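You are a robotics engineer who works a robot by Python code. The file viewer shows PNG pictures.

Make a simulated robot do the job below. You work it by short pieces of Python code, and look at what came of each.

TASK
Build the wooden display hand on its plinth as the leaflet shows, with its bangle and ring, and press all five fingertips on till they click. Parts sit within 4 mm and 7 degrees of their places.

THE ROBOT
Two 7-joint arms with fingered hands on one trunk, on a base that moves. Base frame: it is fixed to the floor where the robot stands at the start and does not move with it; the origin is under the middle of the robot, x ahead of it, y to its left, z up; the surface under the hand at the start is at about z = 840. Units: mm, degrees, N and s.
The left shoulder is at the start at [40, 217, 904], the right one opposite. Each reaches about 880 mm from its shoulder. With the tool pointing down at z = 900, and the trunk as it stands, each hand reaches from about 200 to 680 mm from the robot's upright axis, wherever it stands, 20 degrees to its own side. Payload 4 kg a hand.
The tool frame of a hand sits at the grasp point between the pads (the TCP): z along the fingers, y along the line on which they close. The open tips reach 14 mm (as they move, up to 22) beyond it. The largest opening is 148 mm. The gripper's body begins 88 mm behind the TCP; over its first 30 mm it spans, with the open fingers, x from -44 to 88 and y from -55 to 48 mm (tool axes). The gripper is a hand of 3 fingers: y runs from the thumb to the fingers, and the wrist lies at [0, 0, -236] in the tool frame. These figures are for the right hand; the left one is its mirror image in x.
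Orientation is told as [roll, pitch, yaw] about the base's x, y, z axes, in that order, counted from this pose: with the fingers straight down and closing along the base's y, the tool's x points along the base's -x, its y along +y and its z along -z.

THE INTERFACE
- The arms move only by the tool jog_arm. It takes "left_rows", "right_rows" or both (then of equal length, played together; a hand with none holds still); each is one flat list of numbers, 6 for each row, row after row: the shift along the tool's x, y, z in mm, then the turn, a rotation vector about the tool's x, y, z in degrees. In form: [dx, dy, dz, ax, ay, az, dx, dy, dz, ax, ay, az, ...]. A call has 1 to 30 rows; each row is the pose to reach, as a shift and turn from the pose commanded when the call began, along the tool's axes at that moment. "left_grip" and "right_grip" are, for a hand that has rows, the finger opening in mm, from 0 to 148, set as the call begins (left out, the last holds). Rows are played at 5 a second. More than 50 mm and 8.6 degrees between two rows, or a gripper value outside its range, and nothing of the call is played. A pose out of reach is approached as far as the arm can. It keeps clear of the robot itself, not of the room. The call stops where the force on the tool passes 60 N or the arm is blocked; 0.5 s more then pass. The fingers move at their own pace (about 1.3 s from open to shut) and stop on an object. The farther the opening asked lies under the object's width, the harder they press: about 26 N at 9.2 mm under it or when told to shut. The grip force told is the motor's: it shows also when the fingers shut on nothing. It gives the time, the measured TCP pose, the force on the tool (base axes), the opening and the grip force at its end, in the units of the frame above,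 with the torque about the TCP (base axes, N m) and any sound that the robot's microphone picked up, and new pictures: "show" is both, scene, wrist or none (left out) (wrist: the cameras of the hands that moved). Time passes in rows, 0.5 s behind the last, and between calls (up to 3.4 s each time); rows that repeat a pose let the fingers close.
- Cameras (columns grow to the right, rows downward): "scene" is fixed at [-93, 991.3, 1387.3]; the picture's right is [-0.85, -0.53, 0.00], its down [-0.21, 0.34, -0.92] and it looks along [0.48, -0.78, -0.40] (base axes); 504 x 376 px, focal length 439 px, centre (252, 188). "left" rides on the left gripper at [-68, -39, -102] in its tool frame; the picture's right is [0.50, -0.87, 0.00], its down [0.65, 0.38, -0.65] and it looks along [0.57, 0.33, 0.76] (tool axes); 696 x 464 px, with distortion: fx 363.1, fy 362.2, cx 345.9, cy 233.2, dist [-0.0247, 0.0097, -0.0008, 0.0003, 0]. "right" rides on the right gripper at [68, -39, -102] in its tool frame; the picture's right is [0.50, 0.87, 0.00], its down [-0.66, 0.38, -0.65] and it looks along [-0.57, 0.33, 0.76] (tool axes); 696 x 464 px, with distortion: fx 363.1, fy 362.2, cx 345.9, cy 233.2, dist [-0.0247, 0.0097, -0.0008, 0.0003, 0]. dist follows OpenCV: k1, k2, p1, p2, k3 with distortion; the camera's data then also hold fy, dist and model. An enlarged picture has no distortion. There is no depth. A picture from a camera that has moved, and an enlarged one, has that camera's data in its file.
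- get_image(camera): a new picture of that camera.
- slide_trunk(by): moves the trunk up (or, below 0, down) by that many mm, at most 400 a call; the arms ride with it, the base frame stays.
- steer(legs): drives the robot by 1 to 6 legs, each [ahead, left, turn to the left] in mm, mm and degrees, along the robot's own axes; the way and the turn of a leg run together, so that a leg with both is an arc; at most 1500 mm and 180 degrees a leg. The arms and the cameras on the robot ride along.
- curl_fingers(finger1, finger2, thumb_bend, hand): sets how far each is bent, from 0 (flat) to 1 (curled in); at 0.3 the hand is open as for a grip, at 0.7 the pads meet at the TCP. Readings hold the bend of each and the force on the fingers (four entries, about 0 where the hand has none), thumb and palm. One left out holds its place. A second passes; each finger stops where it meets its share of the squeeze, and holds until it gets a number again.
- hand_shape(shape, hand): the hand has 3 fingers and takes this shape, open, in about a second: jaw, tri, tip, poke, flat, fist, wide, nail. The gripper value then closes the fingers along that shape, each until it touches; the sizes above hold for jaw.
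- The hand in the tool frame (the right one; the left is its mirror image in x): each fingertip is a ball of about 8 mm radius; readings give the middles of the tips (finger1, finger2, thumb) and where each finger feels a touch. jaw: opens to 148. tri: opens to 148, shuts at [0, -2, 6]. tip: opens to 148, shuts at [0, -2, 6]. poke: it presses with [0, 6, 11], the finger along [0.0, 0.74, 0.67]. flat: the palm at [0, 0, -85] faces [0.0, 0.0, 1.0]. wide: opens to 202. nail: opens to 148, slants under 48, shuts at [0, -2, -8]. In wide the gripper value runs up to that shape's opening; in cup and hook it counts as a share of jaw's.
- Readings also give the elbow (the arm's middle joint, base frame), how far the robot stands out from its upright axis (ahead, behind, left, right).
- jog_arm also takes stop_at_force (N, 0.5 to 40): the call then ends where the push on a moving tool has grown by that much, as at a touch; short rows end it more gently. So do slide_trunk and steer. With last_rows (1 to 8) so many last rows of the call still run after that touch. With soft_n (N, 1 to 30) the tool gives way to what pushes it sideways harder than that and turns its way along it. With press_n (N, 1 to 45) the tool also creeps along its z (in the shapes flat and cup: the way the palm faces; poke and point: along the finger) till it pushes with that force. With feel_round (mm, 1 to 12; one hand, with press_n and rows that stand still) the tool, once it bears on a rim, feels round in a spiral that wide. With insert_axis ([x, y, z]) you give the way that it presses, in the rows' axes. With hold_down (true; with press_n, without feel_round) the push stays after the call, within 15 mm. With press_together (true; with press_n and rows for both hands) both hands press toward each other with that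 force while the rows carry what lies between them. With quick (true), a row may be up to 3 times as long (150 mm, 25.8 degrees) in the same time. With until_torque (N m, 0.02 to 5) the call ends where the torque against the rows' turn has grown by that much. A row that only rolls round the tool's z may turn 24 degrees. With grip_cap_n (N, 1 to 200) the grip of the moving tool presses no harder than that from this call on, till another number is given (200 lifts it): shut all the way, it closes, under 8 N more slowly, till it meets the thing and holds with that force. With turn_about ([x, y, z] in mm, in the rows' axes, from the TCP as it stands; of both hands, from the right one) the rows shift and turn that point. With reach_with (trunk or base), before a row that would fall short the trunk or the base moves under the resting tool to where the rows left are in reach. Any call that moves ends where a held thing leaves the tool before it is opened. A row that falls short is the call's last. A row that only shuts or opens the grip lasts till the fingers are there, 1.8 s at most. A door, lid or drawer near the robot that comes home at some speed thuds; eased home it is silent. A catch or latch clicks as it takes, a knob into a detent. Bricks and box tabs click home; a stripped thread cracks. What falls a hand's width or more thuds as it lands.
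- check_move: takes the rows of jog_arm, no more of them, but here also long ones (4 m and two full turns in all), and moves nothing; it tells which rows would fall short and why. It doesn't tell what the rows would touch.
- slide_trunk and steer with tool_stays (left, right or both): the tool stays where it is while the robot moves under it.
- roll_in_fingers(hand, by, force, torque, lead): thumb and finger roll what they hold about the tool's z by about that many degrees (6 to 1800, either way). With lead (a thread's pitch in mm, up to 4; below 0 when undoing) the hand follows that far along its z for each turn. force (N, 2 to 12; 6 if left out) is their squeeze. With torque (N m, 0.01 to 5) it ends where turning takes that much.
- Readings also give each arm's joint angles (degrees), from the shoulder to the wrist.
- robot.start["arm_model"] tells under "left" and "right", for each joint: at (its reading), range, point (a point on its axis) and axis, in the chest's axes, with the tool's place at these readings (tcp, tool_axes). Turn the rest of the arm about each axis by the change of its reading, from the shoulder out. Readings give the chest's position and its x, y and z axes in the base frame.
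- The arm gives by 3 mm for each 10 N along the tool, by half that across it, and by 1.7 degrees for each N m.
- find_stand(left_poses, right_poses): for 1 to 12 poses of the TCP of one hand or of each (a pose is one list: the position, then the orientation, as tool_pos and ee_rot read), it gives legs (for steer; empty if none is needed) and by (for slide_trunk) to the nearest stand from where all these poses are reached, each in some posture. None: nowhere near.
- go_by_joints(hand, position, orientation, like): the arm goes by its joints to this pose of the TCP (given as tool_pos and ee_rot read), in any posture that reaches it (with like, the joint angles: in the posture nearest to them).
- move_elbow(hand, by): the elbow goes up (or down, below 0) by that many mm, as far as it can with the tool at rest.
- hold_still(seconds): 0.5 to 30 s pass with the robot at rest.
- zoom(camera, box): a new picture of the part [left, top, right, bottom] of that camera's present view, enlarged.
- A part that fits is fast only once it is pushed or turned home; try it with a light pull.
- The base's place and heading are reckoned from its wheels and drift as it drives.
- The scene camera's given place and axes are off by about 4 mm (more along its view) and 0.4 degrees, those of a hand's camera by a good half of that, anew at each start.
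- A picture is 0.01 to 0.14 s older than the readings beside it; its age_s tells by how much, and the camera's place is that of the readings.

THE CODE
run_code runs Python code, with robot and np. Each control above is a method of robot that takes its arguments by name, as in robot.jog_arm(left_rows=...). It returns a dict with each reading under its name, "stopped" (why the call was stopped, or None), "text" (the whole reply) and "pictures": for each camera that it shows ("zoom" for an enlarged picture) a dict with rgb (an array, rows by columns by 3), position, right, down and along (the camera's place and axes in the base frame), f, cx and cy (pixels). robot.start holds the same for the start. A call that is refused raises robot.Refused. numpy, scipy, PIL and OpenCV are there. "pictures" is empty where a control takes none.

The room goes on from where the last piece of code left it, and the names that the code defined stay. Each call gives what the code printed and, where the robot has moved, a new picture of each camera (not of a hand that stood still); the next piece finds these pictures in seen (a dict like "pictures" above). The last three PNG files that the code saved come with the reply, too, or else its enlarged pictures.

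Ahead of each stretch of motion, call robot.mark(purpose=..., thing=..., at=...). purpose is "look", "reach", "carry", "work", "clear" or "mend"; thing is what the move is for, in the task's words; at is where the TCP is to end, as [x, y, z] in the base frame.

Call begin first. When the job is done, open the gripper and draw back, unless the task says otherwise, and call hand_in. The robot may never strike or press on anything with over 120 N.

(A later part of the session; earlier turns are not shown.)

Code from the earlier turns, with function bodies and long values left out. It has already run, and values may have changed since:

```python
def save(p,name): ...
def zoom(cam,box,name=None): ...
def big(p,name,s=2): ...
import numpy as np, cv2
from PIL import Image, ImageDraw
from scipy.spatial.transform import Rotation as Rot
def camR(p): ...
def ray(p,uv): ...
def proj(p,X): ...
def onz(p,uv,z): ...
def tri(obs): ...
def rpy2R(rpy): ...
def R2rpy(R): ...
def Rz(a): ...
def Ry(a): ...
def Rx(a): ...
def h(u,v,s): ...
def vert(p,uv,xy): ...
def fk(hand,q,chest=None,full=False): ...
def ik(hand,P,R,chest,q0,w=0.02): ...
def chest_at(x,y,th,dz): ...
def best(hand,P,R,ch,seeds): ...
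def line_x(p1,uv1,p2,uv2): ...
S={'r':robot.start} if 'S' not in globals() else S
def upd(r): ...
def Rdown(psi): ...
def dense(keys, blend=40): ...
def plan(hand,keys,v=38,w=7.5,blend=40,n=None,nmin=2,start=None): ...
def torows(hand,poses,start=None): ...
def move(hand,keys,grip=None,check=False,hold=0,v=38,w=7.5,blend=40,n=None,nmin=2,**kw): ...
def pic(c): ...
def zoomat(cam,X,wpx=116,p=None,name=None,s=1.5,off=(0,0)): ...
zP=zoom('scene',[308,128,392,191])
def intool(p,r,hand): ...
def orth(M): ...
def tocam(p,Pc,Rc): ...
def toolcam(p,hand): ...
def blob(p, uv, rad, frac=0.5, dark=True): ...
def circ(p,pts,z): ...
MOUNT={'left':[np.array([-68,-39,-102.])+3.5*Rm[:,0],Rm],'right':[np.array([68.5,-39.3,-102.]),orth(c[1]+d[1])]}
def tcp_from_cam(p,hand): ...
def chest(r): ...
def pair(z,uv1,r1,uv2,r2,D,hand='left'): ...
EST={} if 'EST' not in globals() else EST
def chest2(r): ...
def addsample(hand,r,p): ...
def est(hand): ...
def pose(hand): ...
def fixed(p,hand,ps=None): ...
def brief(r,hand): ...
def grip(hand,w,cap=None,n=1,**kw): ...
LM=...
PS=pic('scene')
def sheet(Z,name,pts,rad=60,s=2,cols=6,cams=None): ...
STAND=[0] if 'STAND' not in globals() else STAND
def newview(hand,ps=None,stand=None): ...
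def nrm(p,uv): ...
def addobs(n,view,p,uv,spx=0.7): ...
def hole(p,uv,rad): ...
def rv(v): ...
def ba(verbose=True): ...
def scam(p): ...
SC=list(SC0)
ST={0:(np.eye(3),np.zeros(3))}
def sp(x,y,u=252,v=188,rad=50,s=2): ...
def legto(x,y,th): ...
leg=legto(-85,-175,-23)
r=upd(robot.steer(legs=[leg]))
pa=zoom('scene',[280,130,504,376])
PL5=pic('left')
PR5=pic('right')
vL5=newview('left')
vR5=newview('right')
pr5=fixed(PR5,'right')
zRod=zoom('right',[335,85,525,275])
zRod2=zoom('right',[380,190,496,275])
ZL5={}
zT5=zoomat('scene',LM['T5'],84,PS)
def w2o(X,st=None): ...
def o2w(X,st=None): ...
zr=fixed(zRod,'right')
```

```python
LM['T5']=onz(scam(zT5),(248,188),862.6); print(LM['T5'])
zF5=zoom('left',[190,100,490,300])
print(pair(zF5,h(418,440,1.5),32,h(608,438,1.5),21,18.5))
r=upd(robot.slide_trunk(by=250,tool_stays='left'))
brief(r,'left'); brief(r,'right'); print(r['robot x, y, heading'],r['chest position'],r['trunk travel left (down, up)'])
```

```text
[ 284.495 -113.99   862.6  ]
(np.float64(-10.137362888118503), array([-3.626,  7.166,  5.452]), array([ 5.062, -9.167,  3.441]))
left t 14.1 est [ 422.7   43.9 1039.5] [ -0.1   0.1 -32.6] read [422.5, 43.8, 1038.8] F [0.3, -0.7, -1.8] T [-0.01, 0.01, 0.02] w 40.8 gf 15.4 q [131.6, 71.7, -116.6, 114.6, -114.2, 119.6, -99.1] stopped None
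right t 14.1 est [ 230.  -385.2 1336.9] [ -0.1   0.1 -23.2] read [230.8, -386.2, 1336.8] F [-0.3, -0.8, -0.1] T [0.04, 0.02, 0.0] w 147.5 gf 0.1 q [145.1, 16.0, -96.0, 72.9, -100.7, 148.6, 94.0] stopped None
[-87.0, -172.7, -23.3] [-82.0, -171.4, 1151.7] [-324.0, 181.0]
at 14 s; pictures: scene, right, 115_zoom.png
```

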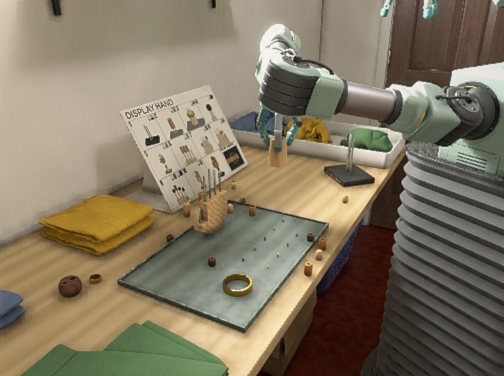

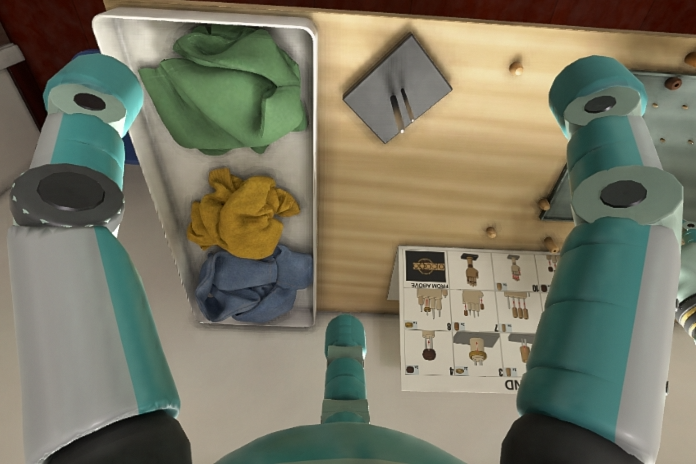

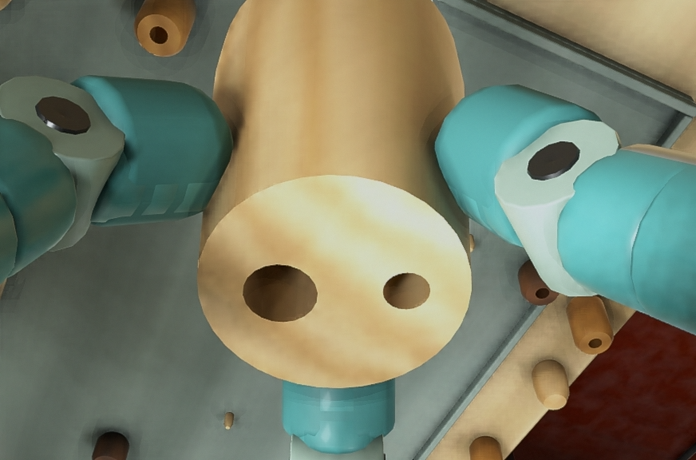

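```python
PR6=pic('right'); vR6=newview('right')
zl=zoom('right',[395,240,565,400]); Image.fromarray(np.asarray(zl['rgb']).astype(np.uint8)).rotate(180).resize((1392,920),Image.LANCZOS).save('a.png')
def wcam(p,hand,ps=None,st=None):
    q=fixed(p,hand,ps); R,t=ST[STAND[0] if st is None else st]; return tocam(q,R@q['position']+t,R@camR(q))
ZR6={n:zoomat('right',LM[n],116,wcam(PR6,'right')) for n in ['rodA','rodB','T5','T1','DC']}
sheet(ZR6,'b.png',LM,50,2,5,cams=lambda z:wcam(z,'right'))
def campose(hand,Pc,heading,pitch):
    al=np.array([np.cos(np.radians(pitch))*np.cos(np.radians(heading)),np.cos(np.radians(pitch))*np.sin(np.radians(heading)),np.sin(np.radians(pitch))])
    dn=np.array([0,0,1.])-al*al[2]; dn/=np.linalg.norm(dn); Rc=np.c_[np.cross(dn,al),dn,al]
    R=Rc@MOUNT[hand][1].T; return np.array(Pc)-R@MOUNT[hand][0],R
OBSP=campose('right',[92,-587,1150],34,-22); print(OBSP[0],R2rpy(OBSP[1]))
move('right',[OBSP],check=True)
# left: put the big hole over the thick rod
def align2(hA,hB,A,ang,z):
    # hA,hB: holes in the tool frame (xy); A: thick rod; ang: direction thin->thick in the base frame
    d=np.array([-(hA[0]-hB[0]),hA[1]-hB[1]]); psi=ang-np.degrees(np.arctan2(d[1],d[0])); psi=(psi+180)%360-180
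    R=Rdown(psi); P=np.array([A[0],A[1],0])-R@np.array([hA[0],hA[1],0]); P[2]=z; return P,R
tg=align2([-3.63,7.17],[5.06,-9.17],w2o(LM['rodA']),-40.1,1060); print(tg[0],R2rpy(tg[1]))
move('left',[tg],check=True)
move('left',[tg,(tg[0]-[0,0,138],tg[1])],check=True)
```

```text
[ 191.257 -521.747 1095.014] [ 14.488 -23.387   0.841]
10 rows: every row is in reach
right fingertips at the last pose, as now bent (base frame): [[122.0, -483.0, 1073.0], [252.0, -481.0, 1129.0], [201.0, -601.0, 1073.0]]
[ 343.623 -288.918 1060.   ] [   0.       0.    -102.095]
12 rows: every row is in reach
left fingertips at the last pose, as now bent (base frame): [[352.0, -315.0, 1055.0], [360.0, -270.0, 1055.0], [318.0, -284.0, 1054.0]]
15 rows: every row is in reach
left fingertips at the last pose, as now bent (base frame): [[353.0, -314.0, 917.0], [361.0, -270.0, 917.0], [318.0, -284.0, 916.0]]
at 14 s; pictures: scene, a.png, b.png
```

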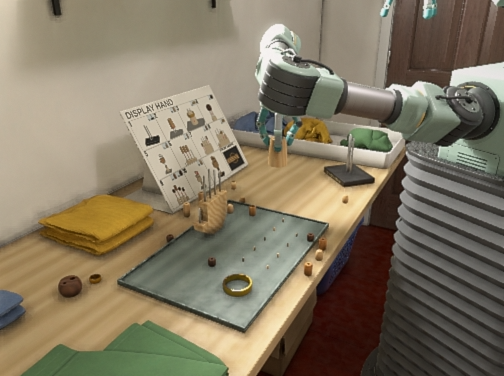

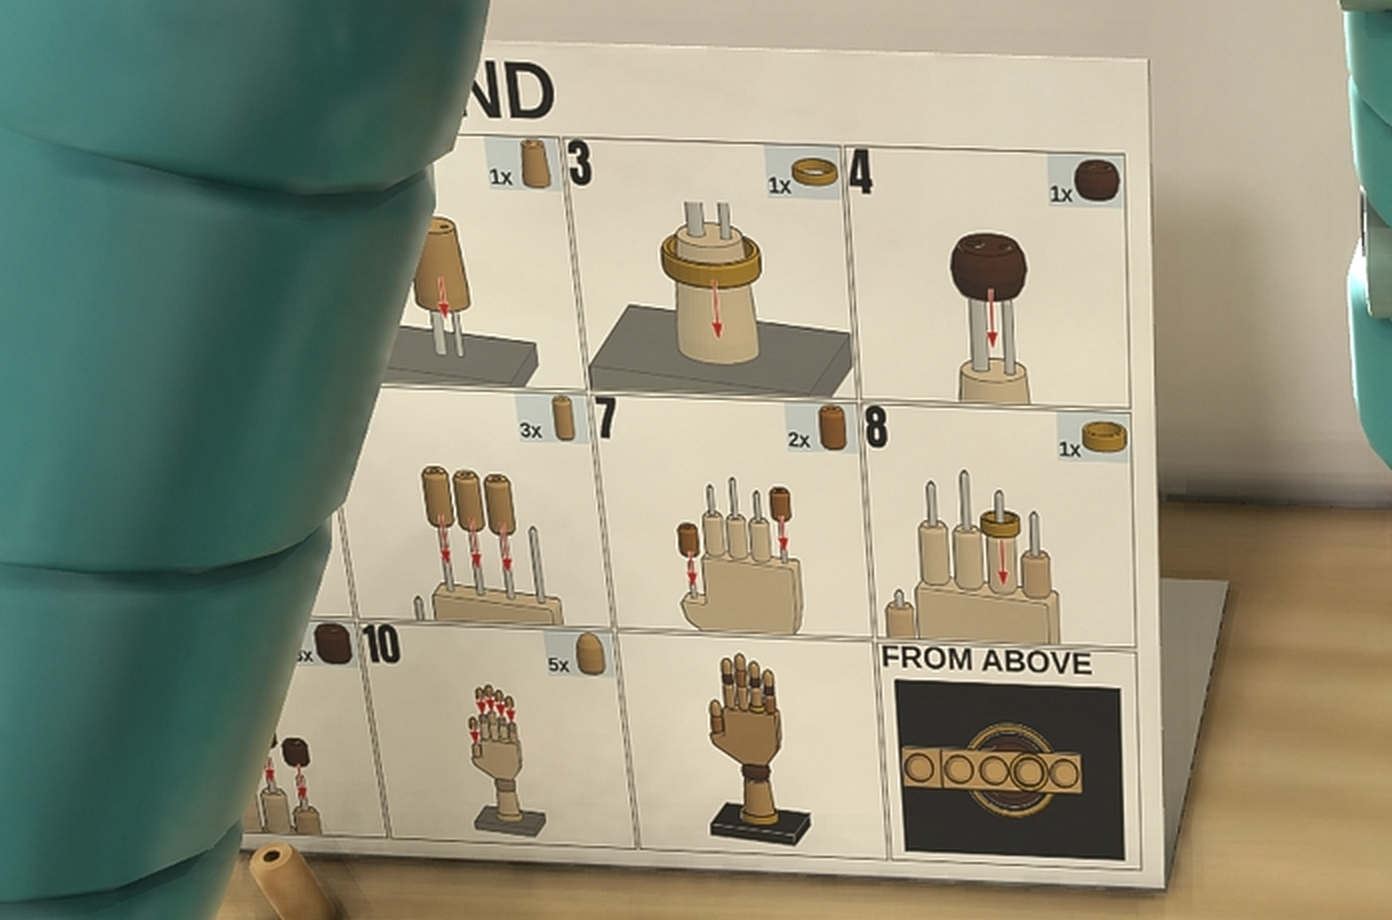

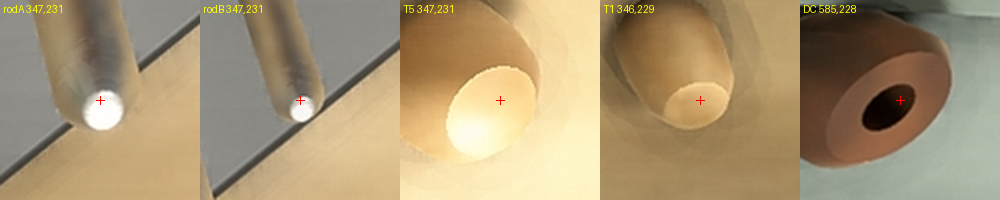

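```python
for n,(xy,uv) in dict(rodA=((103,110),(347,231)),rodB=((302,108),(347,231)),T5=((492,111),(347,231)),T1=((696,105),(346,229)),DC=((889,108),(585,228))).items():
    addobs(n,vR6,ZR6[n],sp(*xy,*uv,50,2),1.0)
addobs('T5','S',zT5,(248,188),1)
x=ba(); print(w2o(LM['rodA']),w2o(LM['rodB']))
def move2(kl,kr,gl=None,gr=None,v=38,w=7.5,blend=40,**kw):
    n=max(len(plan('left',kl,v,w,blend)),len(plan('right',kr,v,w,blend)))
    a=dict(left_rows=torows('left',plan('left',kl,v,w,blend,n)),right_rows=torows('right',plan('right',kr,v,w,blend,n)))
    if gl is not None: a['left_grip']=gl
    if gr is not None: a['right_grip']=gr
    r=upd(robot.jog_arm(**a,**kw)); brief(r,'left'); brief(r,'right'); return r
zz,hA,hB=pair(zF5,h(418,440,1.5),32,h(608,438,1.5),21,18.5); print(zz,hA,hB)
tg=align2(hA,hB,w2o(LM['rodA']),-40.1,1060)
robot.mark(purpose='carry',thing='forearm',at=[float(tg[0][0]),float(tg[0][1]),922])
r=move2([(tg[0]+[15,60,10],Rdown(-92)),tg],[OBSP])
print(tg[0],R2rpy(tg[1]))
```

```text
scene [-0.17  0.2   6.02 -0.1  -0.1   0.11] left [ 2.73 -3.21 -0.87 -0.08  0.09 -0.21] right [ 2.42 -0.22 -1.51  0.1   0.17 -0.04]
{'table': 839.4, 'tray': 6.07, 'long': 38.07, 'med': 27.0, 'dark': 17.02, 'tip': 22.95, 'fore': 70.17, 'peg': 9.04} {1: array([-1.06, -3.56, -0.24])}
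rms 0.36 bad []
[ 350.372 -293.232  982.971] [ 336.309 -281.321  976.961]
-10.06872913011641 [-3.611  7.204  5.452] [ 5.072 -9.131  3.44 ]
left t 17.8 est [ 343.8 -287.5 1059.4] [   0.2    0.1 -101.9] read [344.7, -287.4, 1059.3] F [0.4, -0.1, -0.8] T [0.02, -0.02, -0.01] w 40.4 gf 15.0 q [117.2, 22.8, -99.8, 103.9, -98.2, 103.2, -122.8] stopped None
right t 17.8 est [ 190.3 -522.7 1097. ] [ 14.6 -23.6   0.8] read [190.0, -523.1, 1097.0] F [-0.4, 0.6, 0.1] T [0.0, 0.0, -0.02] w 147.5 gf 0.0 q [104.1, 65.0, -72.3, 128.9, -101.1, 98.7, 101.1] stopped None
[ 344.085 -288.191 1060.   ] [   0.       0.    -102.105]
at 18 s; pictures: scene, right, left
```

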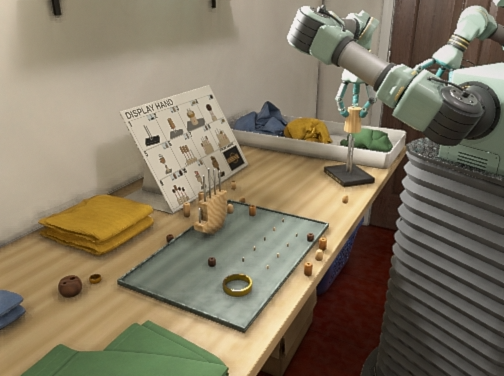

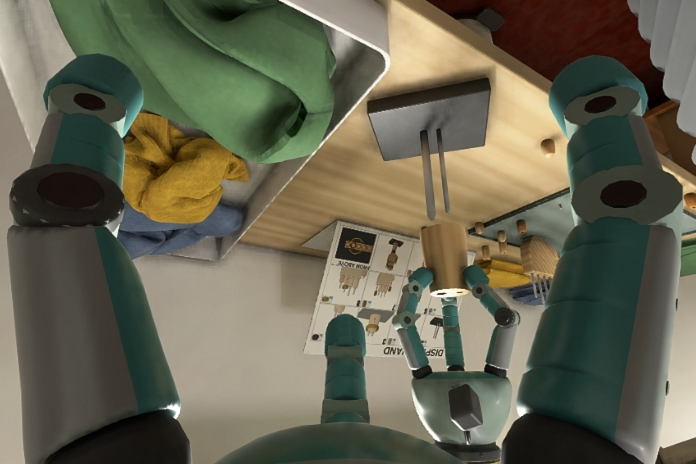

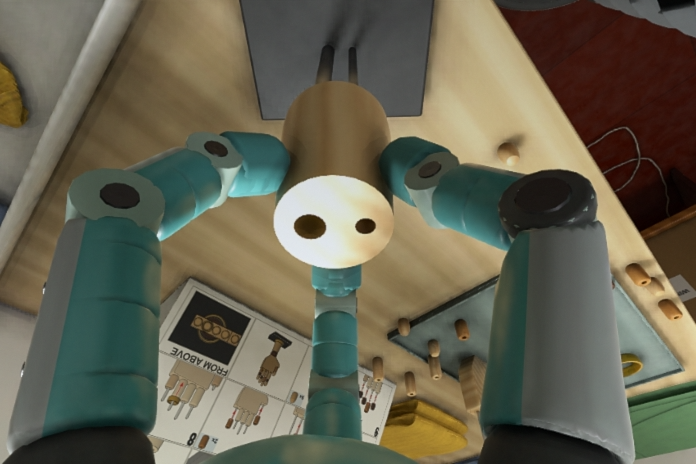

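```python
lib7=r'''
def ocam(p,cam):
    # camera in the present odometry frame
    if cam=='scene':
        R,t=ST[STAND[0]]; return tocam(p,R.T@(SC[0]-t),R.T@SC[1])
    return fixed(p,cam)
def shot(cam,X,half):
    # sharpest picture of the ball (X, half)
    p=ocam(pic(cam),cam); X=np.array(X,float); H,W=p['rgb'].shape[:2]
    C=np.array([[a,b,c] for a in (-1,1) for b in (-1,1) for c in (-1,1)])*np.array(half)+X; uv=proj(p,C)
    lo=uv.min(0); hi=uv.max(0); w=max(hi[0]-lo[0],(hi[1]-lo[1])*W/H,W/6); c=(lo+hi)/2; hp=w*H/W
    w=min(w,W); hp=min(hp,H); u=np.clip(c[0],w/2,W-w/2); v=np.clip(c[1],hp/2,H-hp/2)
    return ocam(zoom(cam,[u-w/2,v-hp/2,u+w/2,v+hp/2]),cam)
def latdir(p,X):
    d=np.array(X,float)-p['position']; d[2]=0; d/=np.linalg.norm(d); return np.array([d[1],-d[0],0]),d
def warp(p,O,ex,ey,nx,ny,k):
    gx,gy=np.meshgrid(np.arange(nx),np.arange(ny)); Q=O+gx.reshape(-1,1)/k*ex+gy.reshape(-1,1)/k*ey
    uv=(proj(p,Q)-0.5).astype(np.float32)
    return cv2.remap(np.asarray(p['rgb']).astype(np.uint8),uv[:,0].reshape(ny,nx),uv[:,1].reshape(ny,nx),cv2.INTER_CUBIC)
def side(p,X,hw,z0,z1,k=8,marks=(),gam=1.0):
    e,d=latdir(p,X); O=np.array([X[0],X[1],z1])-hw*e
    im=warp(p,O,e,np.array([0,0,-1.]),int(2*hw*k)+1,int((z1-z0)*k)+1,k)
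    if gam!=1: im=(255*(im/255.)**gam).astype(np.uint8)
    I=Image.fromarray(im); dr=ImageDraw.Draw(I)
    for z in range(int(np.ceil(z0/5)*5),int(z1)+1,5):
        y=(z1-z)*k; dr.line([0,y,8 if z%10 else 14,y],fill=(255,255,0))
        if z%10==0: dr.text((16,y-5),str(z),fill=(255,255,0))
    for s in range(-int(hw//5*5),int(hw)+1,5):
        x=(s+hw)*k; dr.line([x,I.height-(14 if s==0 else 7),x,I.height],fill=(255,255,0)); dr.line([x,0,x,14 if s==0 else 7],fill=(255,255,0))
    for M in marks:
        q=onplane(p,proj(p,M)[0],X); x=((q-O)@e)*k; y=(z1-q[2])*k; dr.ellipse([x-1.5,y-1.5,x+1.5,y+1.5],fill=(255,0,0))
    return I,im,e
def onplane(p,uv,X):
    e,d=latdir(p,X); o,r=ray(p,uv); return o+r*((np.array(X)-o)@d)/(r@d)
def hcat(ims,name):
    W=sum(i.width for i in ims)+6*(len(ims)-1); sh=Image.new('RGB',(W,max(i.height for i in ims))); x=0
    for i in ims: sh.paste(i,(x,0)); x+=i.width+6
    sh.save(name)
def ring3(C,r,n=24,R=np.eye(3)):
    a=np.linspace(0,2*np.pi,n,endpoint=False); return np.array(C)+r*(np.c_[np.cos(a),np.sin(a),0*a]@R.T)
'''
open('lib7.py','w').write(lib7); exec(lib7)
A=w2o(LM['rodA']); B=w2o(LM['rodB']); P,R=EST['left']
zz,hA,hB=pair(zoom('left',[190,100,490,300]),h(418,440,1.5),32,h(608,438,1.5),21,18.5); print(zz,hA,hB)
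cF=hA[:2]+(hB[:2]-hA[:2])*8.1/18.5
C0=A+(B-A)*8.1/18.5
mk=[A,B,P+R@np.r_[hA[:2],zz],P+R@np.r_[hB[:2],zz]]+list(ring3(P+R@np.r_[cF,zz+70],25.2))+list(ring3(P+R@np.r_[cF,zz],20))
sR=shot('right',[*C0[:2],1020],[25,25,55]); sS=shot('scene',[*C0[:2],1020],[25,25,55])
I1,i1,e1=side(sR,C0,35,965,1085,7,mk); I2,i2,e2=side(sS,C0,35,965,1085,7,mk); hcat([I1,I2],'a.png'); print(e1,e2,C0)
zLp=zoom('left',[225,0,455,150]); big(zLp,'b.png',1.5)
```

```text
-9.950115494158254 [-3.83   7.142  5.429] [ 4.991 -9.12   3.431]
[ 0.764 -0.645  0.   ] [-0.946 -0.324  0.   ] [ 344.214 -288.017  980.339]
at 18 s; pictures: a.png, b.png
```

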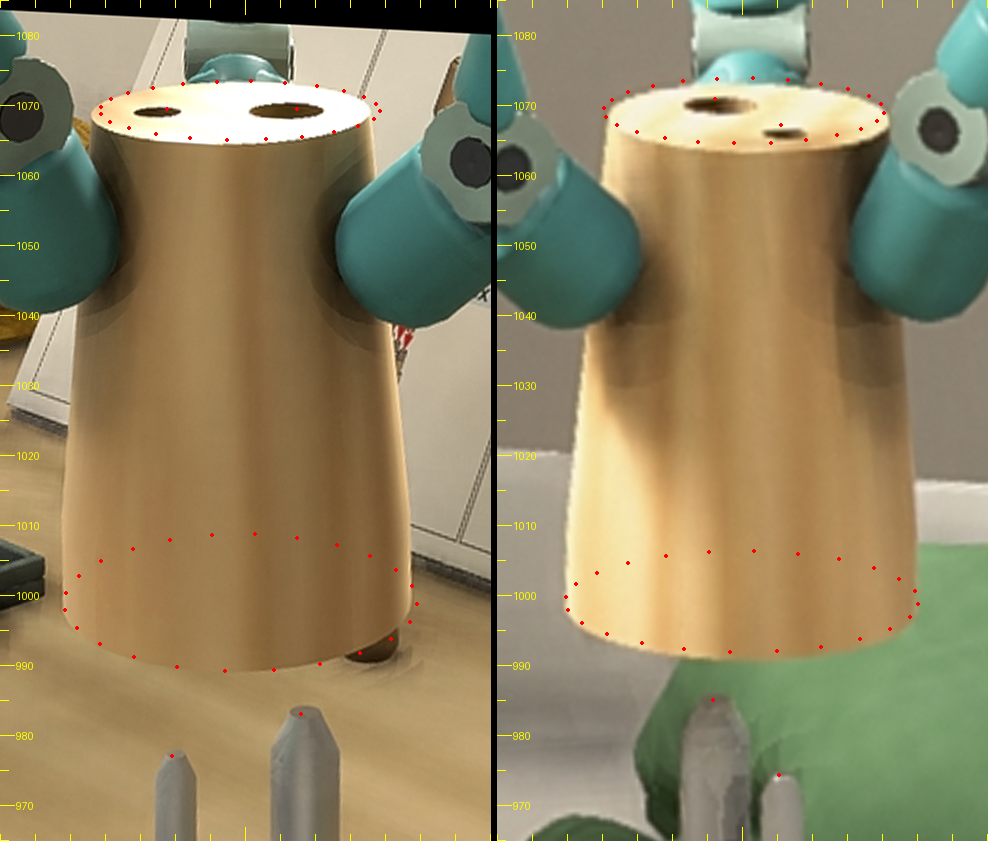

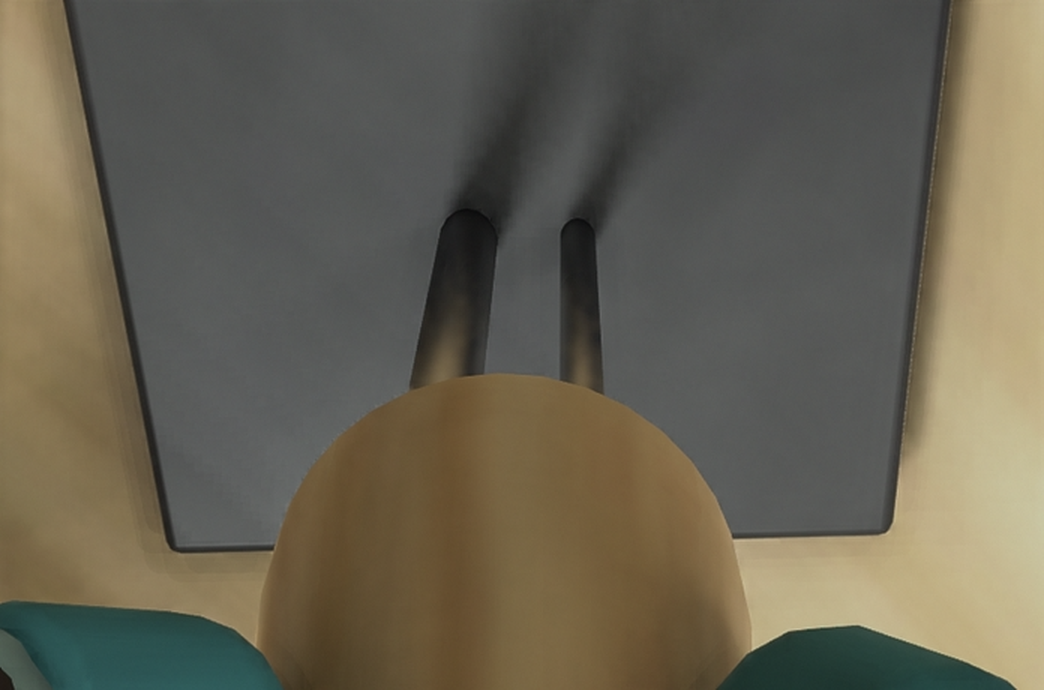

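```python
def solve2(e1,s1,e2,s2): return np.r_[np.linalg.solve(np.array([e1[:2],e2[:2]]),[s1,s2]),0]
P,R=EST['left']; D=solve2(e1,1.9,e2,0.35); tl=solve2(e1,5/7,e2,-5.5/7)/70   # bottom's lean per mm
Rc=Rot.from_rotvec(np.cross([0,0,-1.],-tl)*0.8).as_matrix()
bot=P+R@np.r_[cF,zz+70]
Pn=bot+D-Rc@(bot-P); Rn=Rc@R; print(D,tl,Pn,R2rpy(Rn))
r=move('left',[(Pn-[0,0,9],Rn),(np.r_[Pn[:2],919],Rn)],v=9,blend=3,stop_at_force=7)
sR=shot('right',[*C0[:2],925],[30,30,70]); sS=shot('scene',[*C0[:2],925],[30,30,70])
I1,i1,e1=side(sR,C0,45,845,1000,5); I2,i2,e2=side(sS,C0,45,845,1000,5); hcat([I1,I2],'a.png')
```

```text
[ 0.455 -2.406  0.   ] [ 0.012 -0.001  0.   ] [ 344.805 -289.922 1059.449] [  -0.399    0.029 -101.866]
left t 23.9 est [ 344.2 -289.6  920.6] [  -0.5    0.2 -101.9] read [345.0, -290.3, 920.7] F [0.1, 2.3, 5.3] T [0.03, -0.03, 0.06] w 40.8 gf 14.5 q [102.6, 22.3, -105.6, 108.4, -108.8, 91.1, -112.0] stopped None
at 24 s; pictures: scene, left, a.png
```

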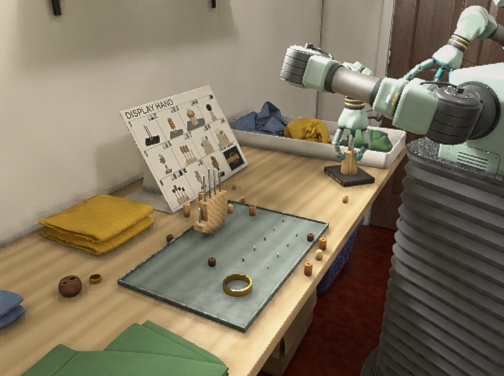

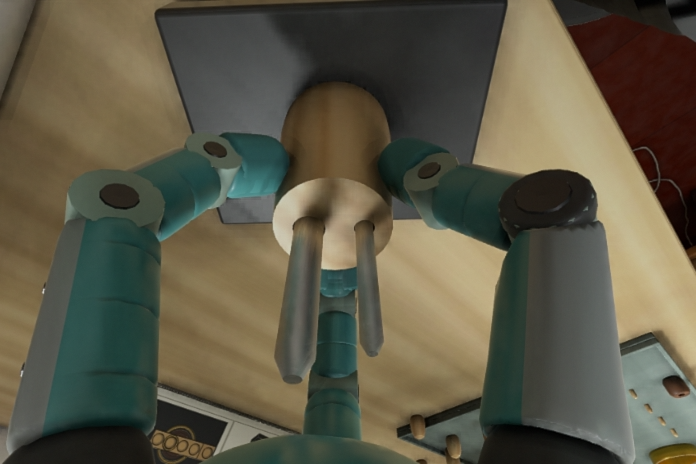

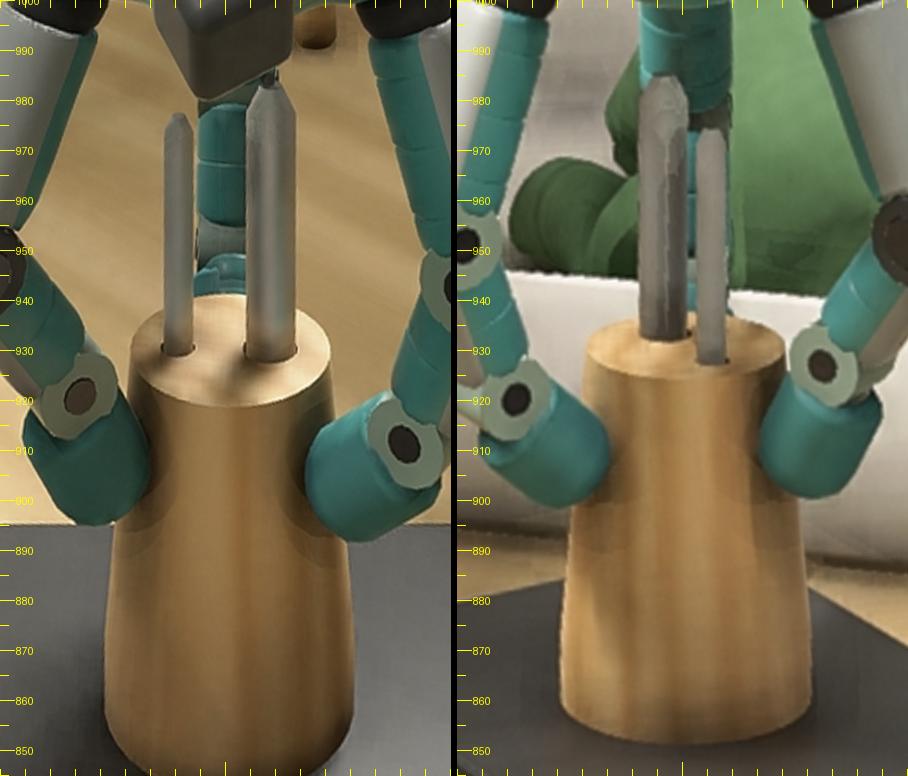

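```python
P,R=EST['left']; PF=P.copy(); RF=R.copy()
robot.mark(purpose='clear',thing='forearm',at=[344,-289,1015])
r=grip('left',66)
bg=w2o([319,386,859])
keys=[(np.r_[P[:2],1020],R),([385,50,1030],Rdown(-45)),(np.r_[bg[:2]+[5,-15],965],Rdown(5)),(np.r_[bg[:2],930],Rdown(10))]
move('left',keys,check=True,v=42)
```

```text
left t 25.9 est [ 344.  -290.7  920.8] [  -0.6    0.2 -102. ] read [344.9, -290.8, 920.4] F [-0.3, 0.9, -0.1] T [0.04, 0.03, 0.0] w 65.7 gf 0.0 q [102.6, 22.2, -105.6, 108.4, -108.8, 91.1, -112.0] stopped None
   tips [[-35.1, 19.5, 5.9], [35.5, 19.8, 5.9], [-0.1, -40.3, 5.3]] [0.0, 0.0, 0.1, 0.1, 0.0, 0.0] [0.53, 0.53, 0.52]
22 rows: every row is in reach
left fingertips at the last pose, as now bent (base frame): [[351.0, 415.0, 920.0], [282.0, 403.0, 920.0], [327.0, 350.0, 922.0]]
at 26 s; pictures: scene, left
```

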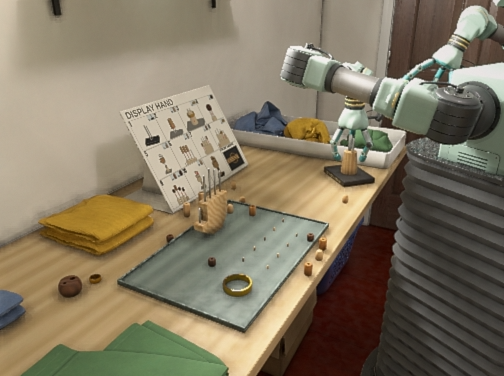

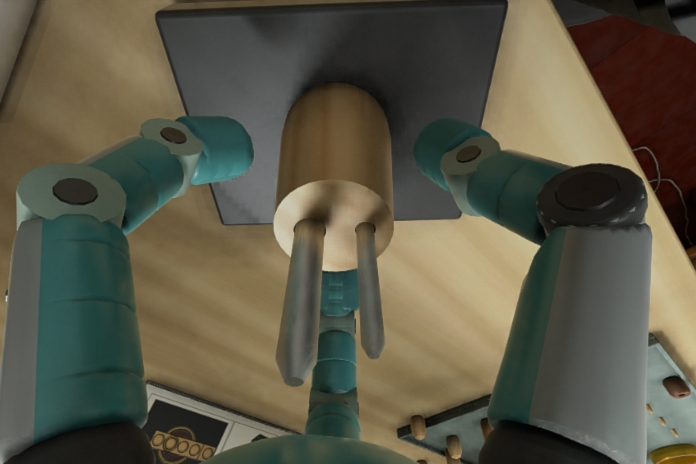

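```python
P,R=EST['left']
keys=[(np.r_[P[:2],1035],R),([385,50,1035],Rdown(-45)),(np.r_[bg[:2]+[5,-15],970],Rdown(5)),(np.r_[bg[:2],930],Rdown(10))]
robot.mark(purpose='reach',thing='bangle',at=[float(bg[0]),float(bg[1]),862])
r=move('left',keys,grip=84,v=42)
def top(p,C,hw,k=8,marks=(),gam=1.0):
    O=np.array(C,float)+[hw,hw,0]; n=int(2*hw*k)+1
    im=warp(p,O,np.array([0,-1.,0]),np.array([-1.,0,0]),n,n,k)
    if gam!=1: im=(255*(im/255.)**gam).astype(np.uint8)
    I=Image.fromarray(im); dr=ImageDraw.Draw(I); c=hw*k
    dr.line([c-6,c,c+6,c],fill=(0,255,255)); dr.line([c,c-6,c,c+6],fill=(0,255,255))
    for M in marks:
        q=onz(p,proj(p,M)[0],C[2]); x=(O[1]-q[1])*k; y=(O[0]-q[0])*k; dr.ellipse([x-1.2,y-1.2,x+1.2,y+1.2],fill=(255,0,0))
    return I,im
sL=shot('left',bg,[34,34,8]); big(sL,'a.png',1.5)
sS=shot('scene',bg,[34,34,8]); I2,_,_=side(sS,bg,40,825,890,8); I1,_=top(sL,[bg[0],bg[1],859.5],40,8); hcat([I1,I2],'b.png')
```

```text
left t 31.0 est [319.4 389.4 926.2] [-0.1 -0.   9.7] read [319.1, 388.9, 926.5] F [-0.2, -0.8, 1.3] T [-0.01, 0.0, 0.04] w 83.2 gf 0.0 q [103.1, 117.3, -92.8, 97.9, -137.6, 123.5, -119.5] stopped None
at 31 s; pictures: scene, left, a.png, b.png
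```

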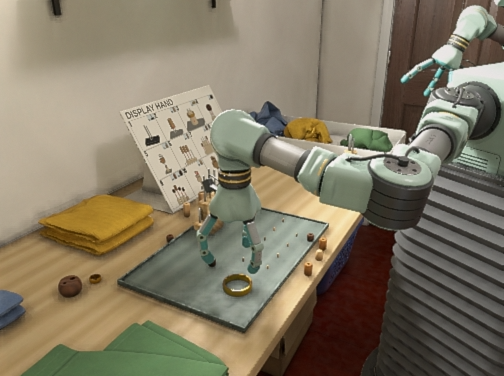

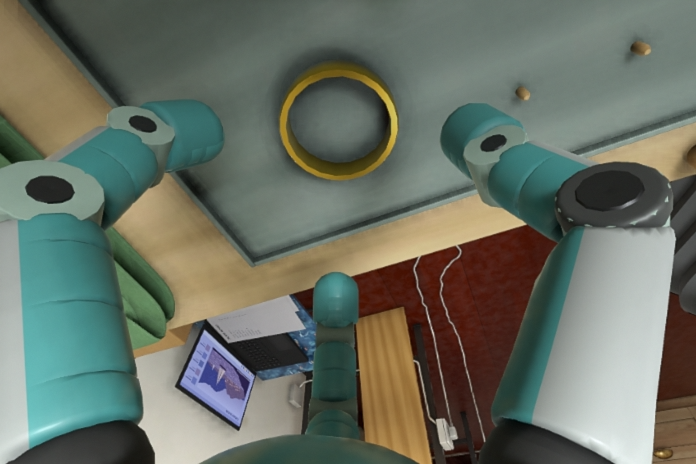

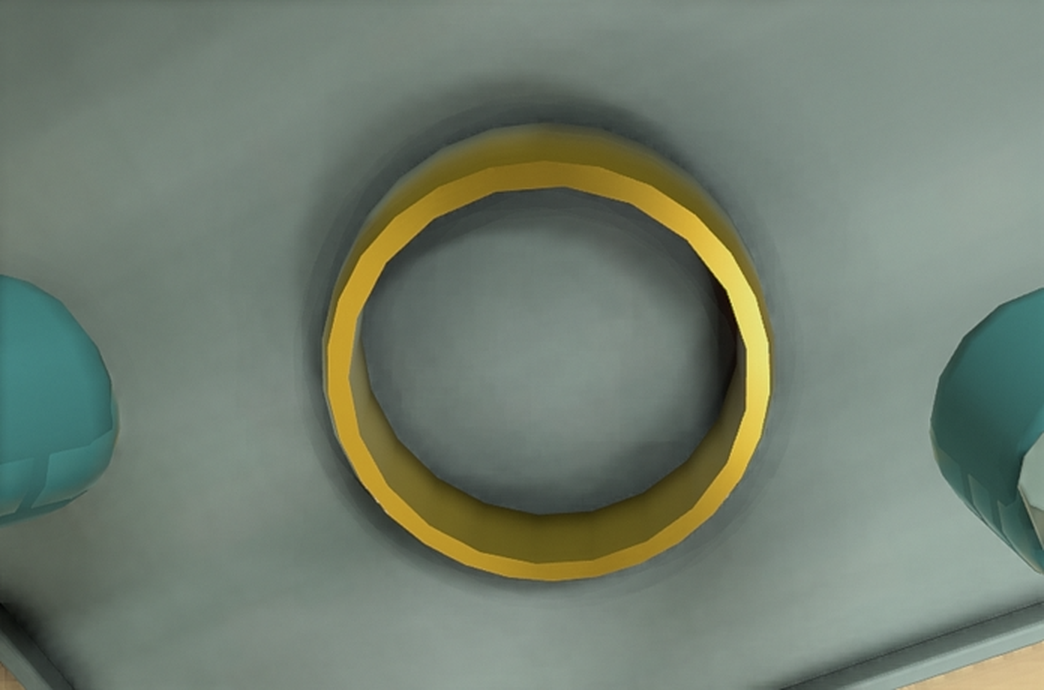

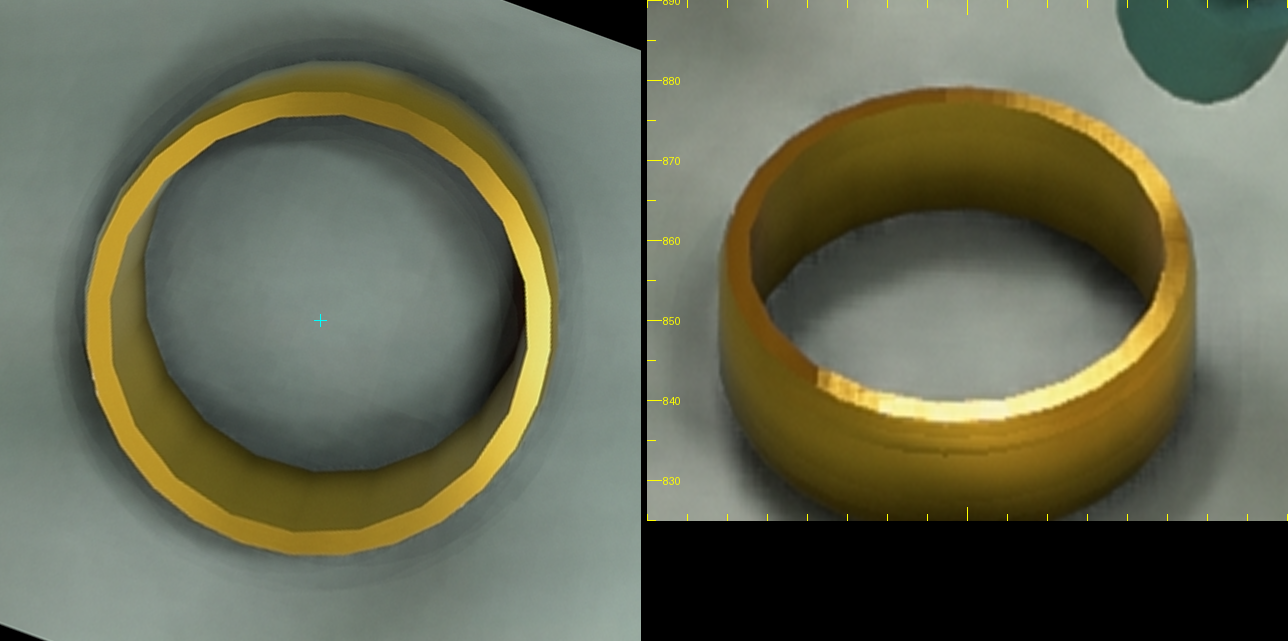

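```python
g=bg+[0.1,0.4,0]
r=move('left',[(np.r_[g[:2],872],Rdown(10)),(np.r_[g[:2],861],Rdown(10))],grip=72,v=12,stop_at_force=4)
sS=shot('scene',g,[50,50,15]); I2,_,_=side(sS,g,65,820,910,7); I2.save('a.png')
```

```text
left t 35.1 est [316.7 390.5 862. ] [-0.   0.  10.2] read [317.7, 390.4, 861.9] F [-0.4, 0.1, 0.9] T [0.01, 0.0, 0.0] w 72.3 gf 0.0 q [109.8, 119.1, -106.3, 97.4, -136.2, 112.7, -113.9] stopped None
at 35 s; pictures: scene, left, a.png
```

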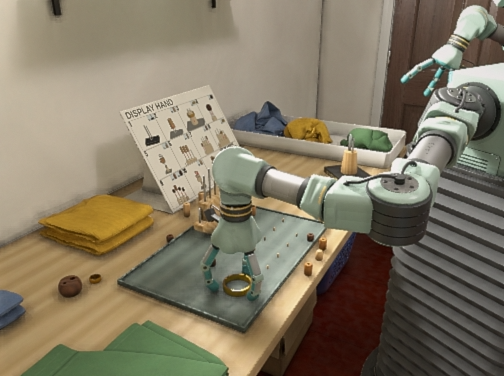

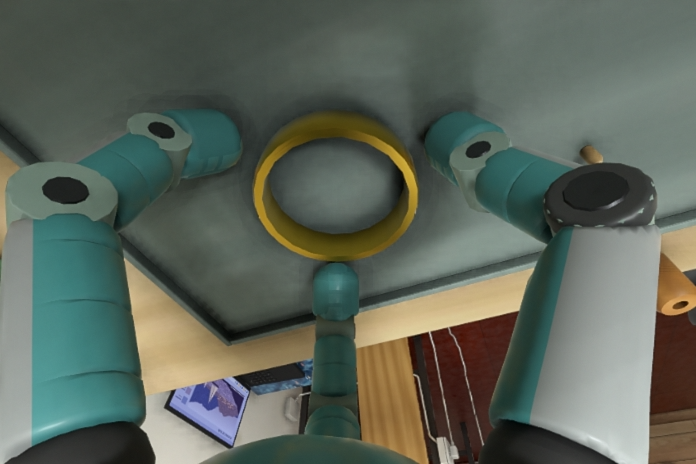

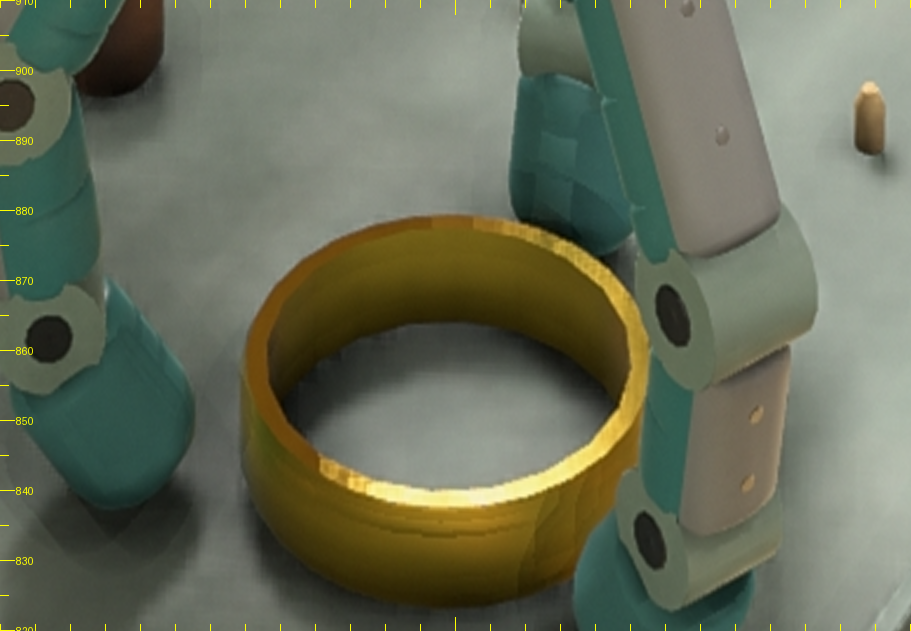

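```python
P,R=EST['left']
r=move('left',[(P+[1.0,0,-1.3],R)],n=1,hold=1,grip=48,grip_cap_n=10)
print(r['left_fingertips'],r['left_finger forces'])
sS=shot('scene',g,[50,50,15]); I2,_,_=side(sS,g,65,820,910,7); I2.save('a.png')
```

```text
left t 36.1 est [318.6 389.4 861.9] [ 0.  -0.1 10.1] read [319.8, 389.5, 861.7] F [-0.1, -0.1, 2.6] T [0.03, -0.07, -0.01] w 55.1 gf 10.4 q [109.9, 118.9, -106.5, 97.4, -136.1, 112.4, -113.6] stopped None
[[-30.2, 18.3, 6.0], [31.4, 18.6, 5.7], [-0.2, -35.4, 5.6]] [3.6, 2.3, 0.0, 0.1, 2.0, 0.1]
at 36 s; pictures: scene, left, a.png
```

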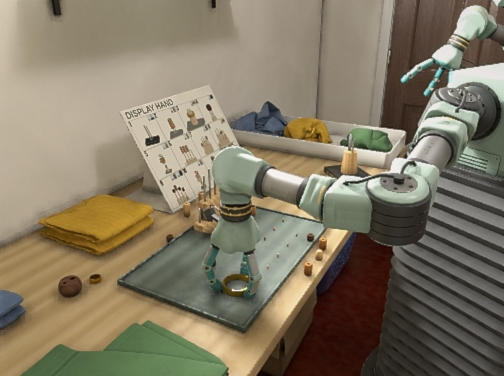

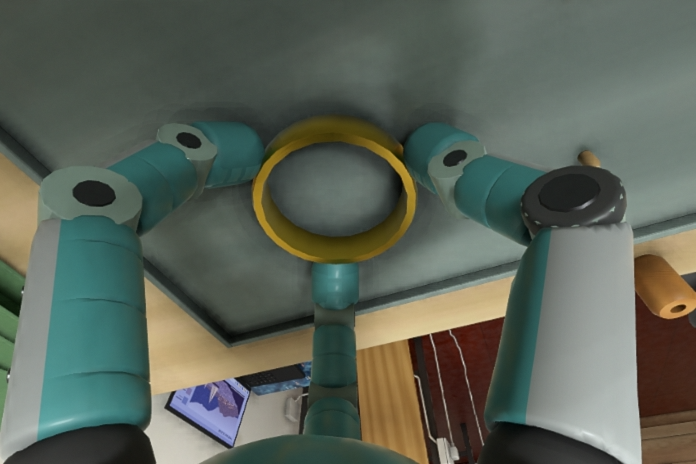

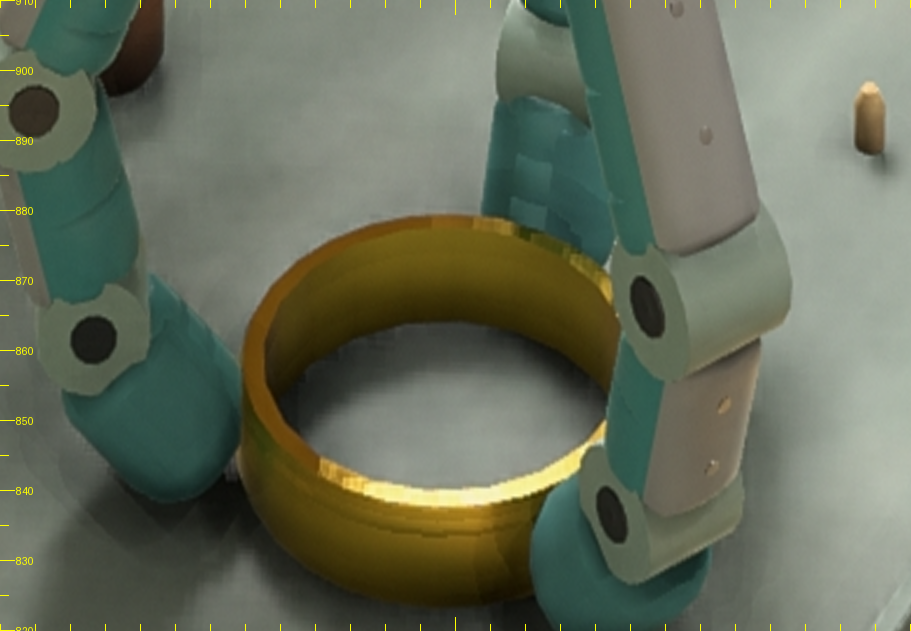

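```python
P,R=EST['left']
robot.mark(purpose='carry',thing='bangle',at=[344,-289,903])
r=move('left',[(P+[0,0,30],R)],v=15)
print(r['left_fingertips'],r['left_finger forces'])
P,R=EST['left']; sS=shot('scene',P,[50,50,15]); I2,_,_=side(sS,P,65,P[2]-45,P[2]+40,7); I2.save('a.png')
```

```text
left t 37.6 est [320.4 389.7 889.2] [-0.   0.  10.2] read [319.9, 389.7, 889.9] F [0.6, -0.8, -0.2] T [-0.01, 0.01, 0.03] w 55.1 gf 10.3 q [107.7, 118.2, -101.0, 97.6, -137.2, 117.6, -116.2] stopped None
[[-28.6, 17.0, 4.9], [29.9, 16.3, 5.3], [-0.4, -35.2, 5.5]] [7.7, 7.9, 0.1, 0.0, 7.6, 0.0]
at 38 s; pictures: scene, left, a.png
```

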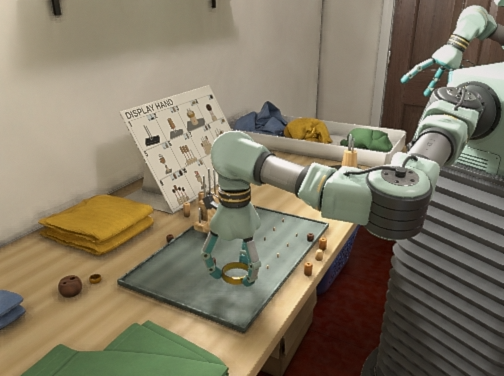

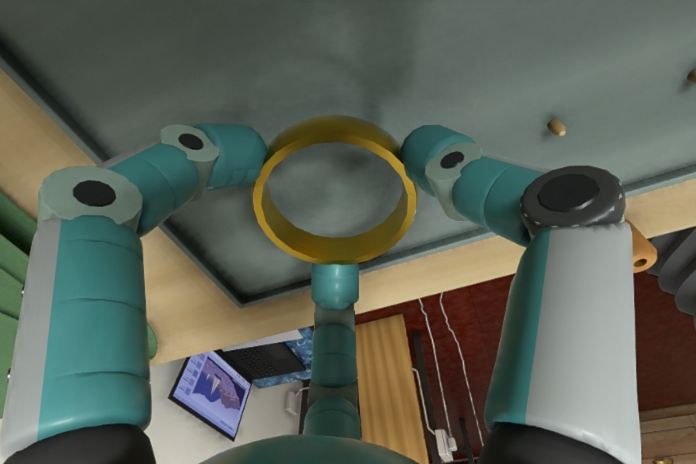

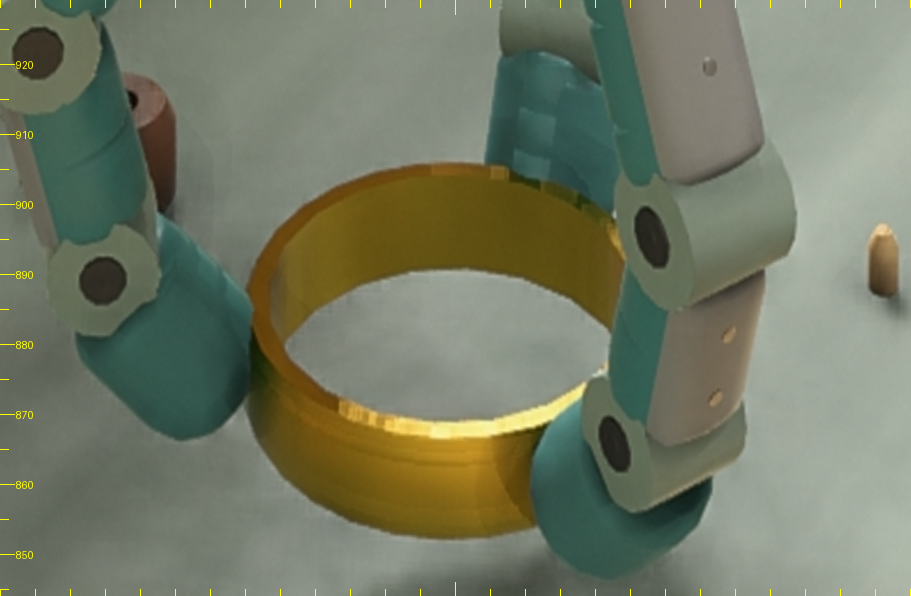

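```python
P,R=EST['left']; C0=np.array([344.3,-288.2,930.3])
keys=[(np.r_[P[:2]+[5,-10],990],Rdown(8)),([385,50,1045],Rdown(-35)),(np.r_[C0[:2],1055],Rdown(-70)),(np.r_[C0[:2],965],Rdown(-70))]
r=move('left',keys,v=40,blend=35)
print(r['left_finger forces'])
sR=shot('right',[*C0[:2],940],[32,32,35]); sS=shot('scene',[*C0[:2],940],[32,32,35])
I1,i1,e1=side(sR,C0,42,900,990,7); I2,i2,e2=side(sS,C0,42,900,990,7); hcat([I1,I2],'a.png')
```

```text
left t 43.7 est [ 342.9 -288.3  965.8] [  0.2   0.  -70.1] read [343.3, -289.2, 965.4] F [0.0, -0.8, -0.5] T [0.01, 0.0, 0.03] w 55.1 gf 10.3 q [86.4, 22.6, -75.2, 108.8, -136.8, 130.8, -98.5] stopped None
[8.4, 7.1, 0.0, 0.1, 8.1, 0.1]
at 44 s; pictures: scene, left, a.png
```

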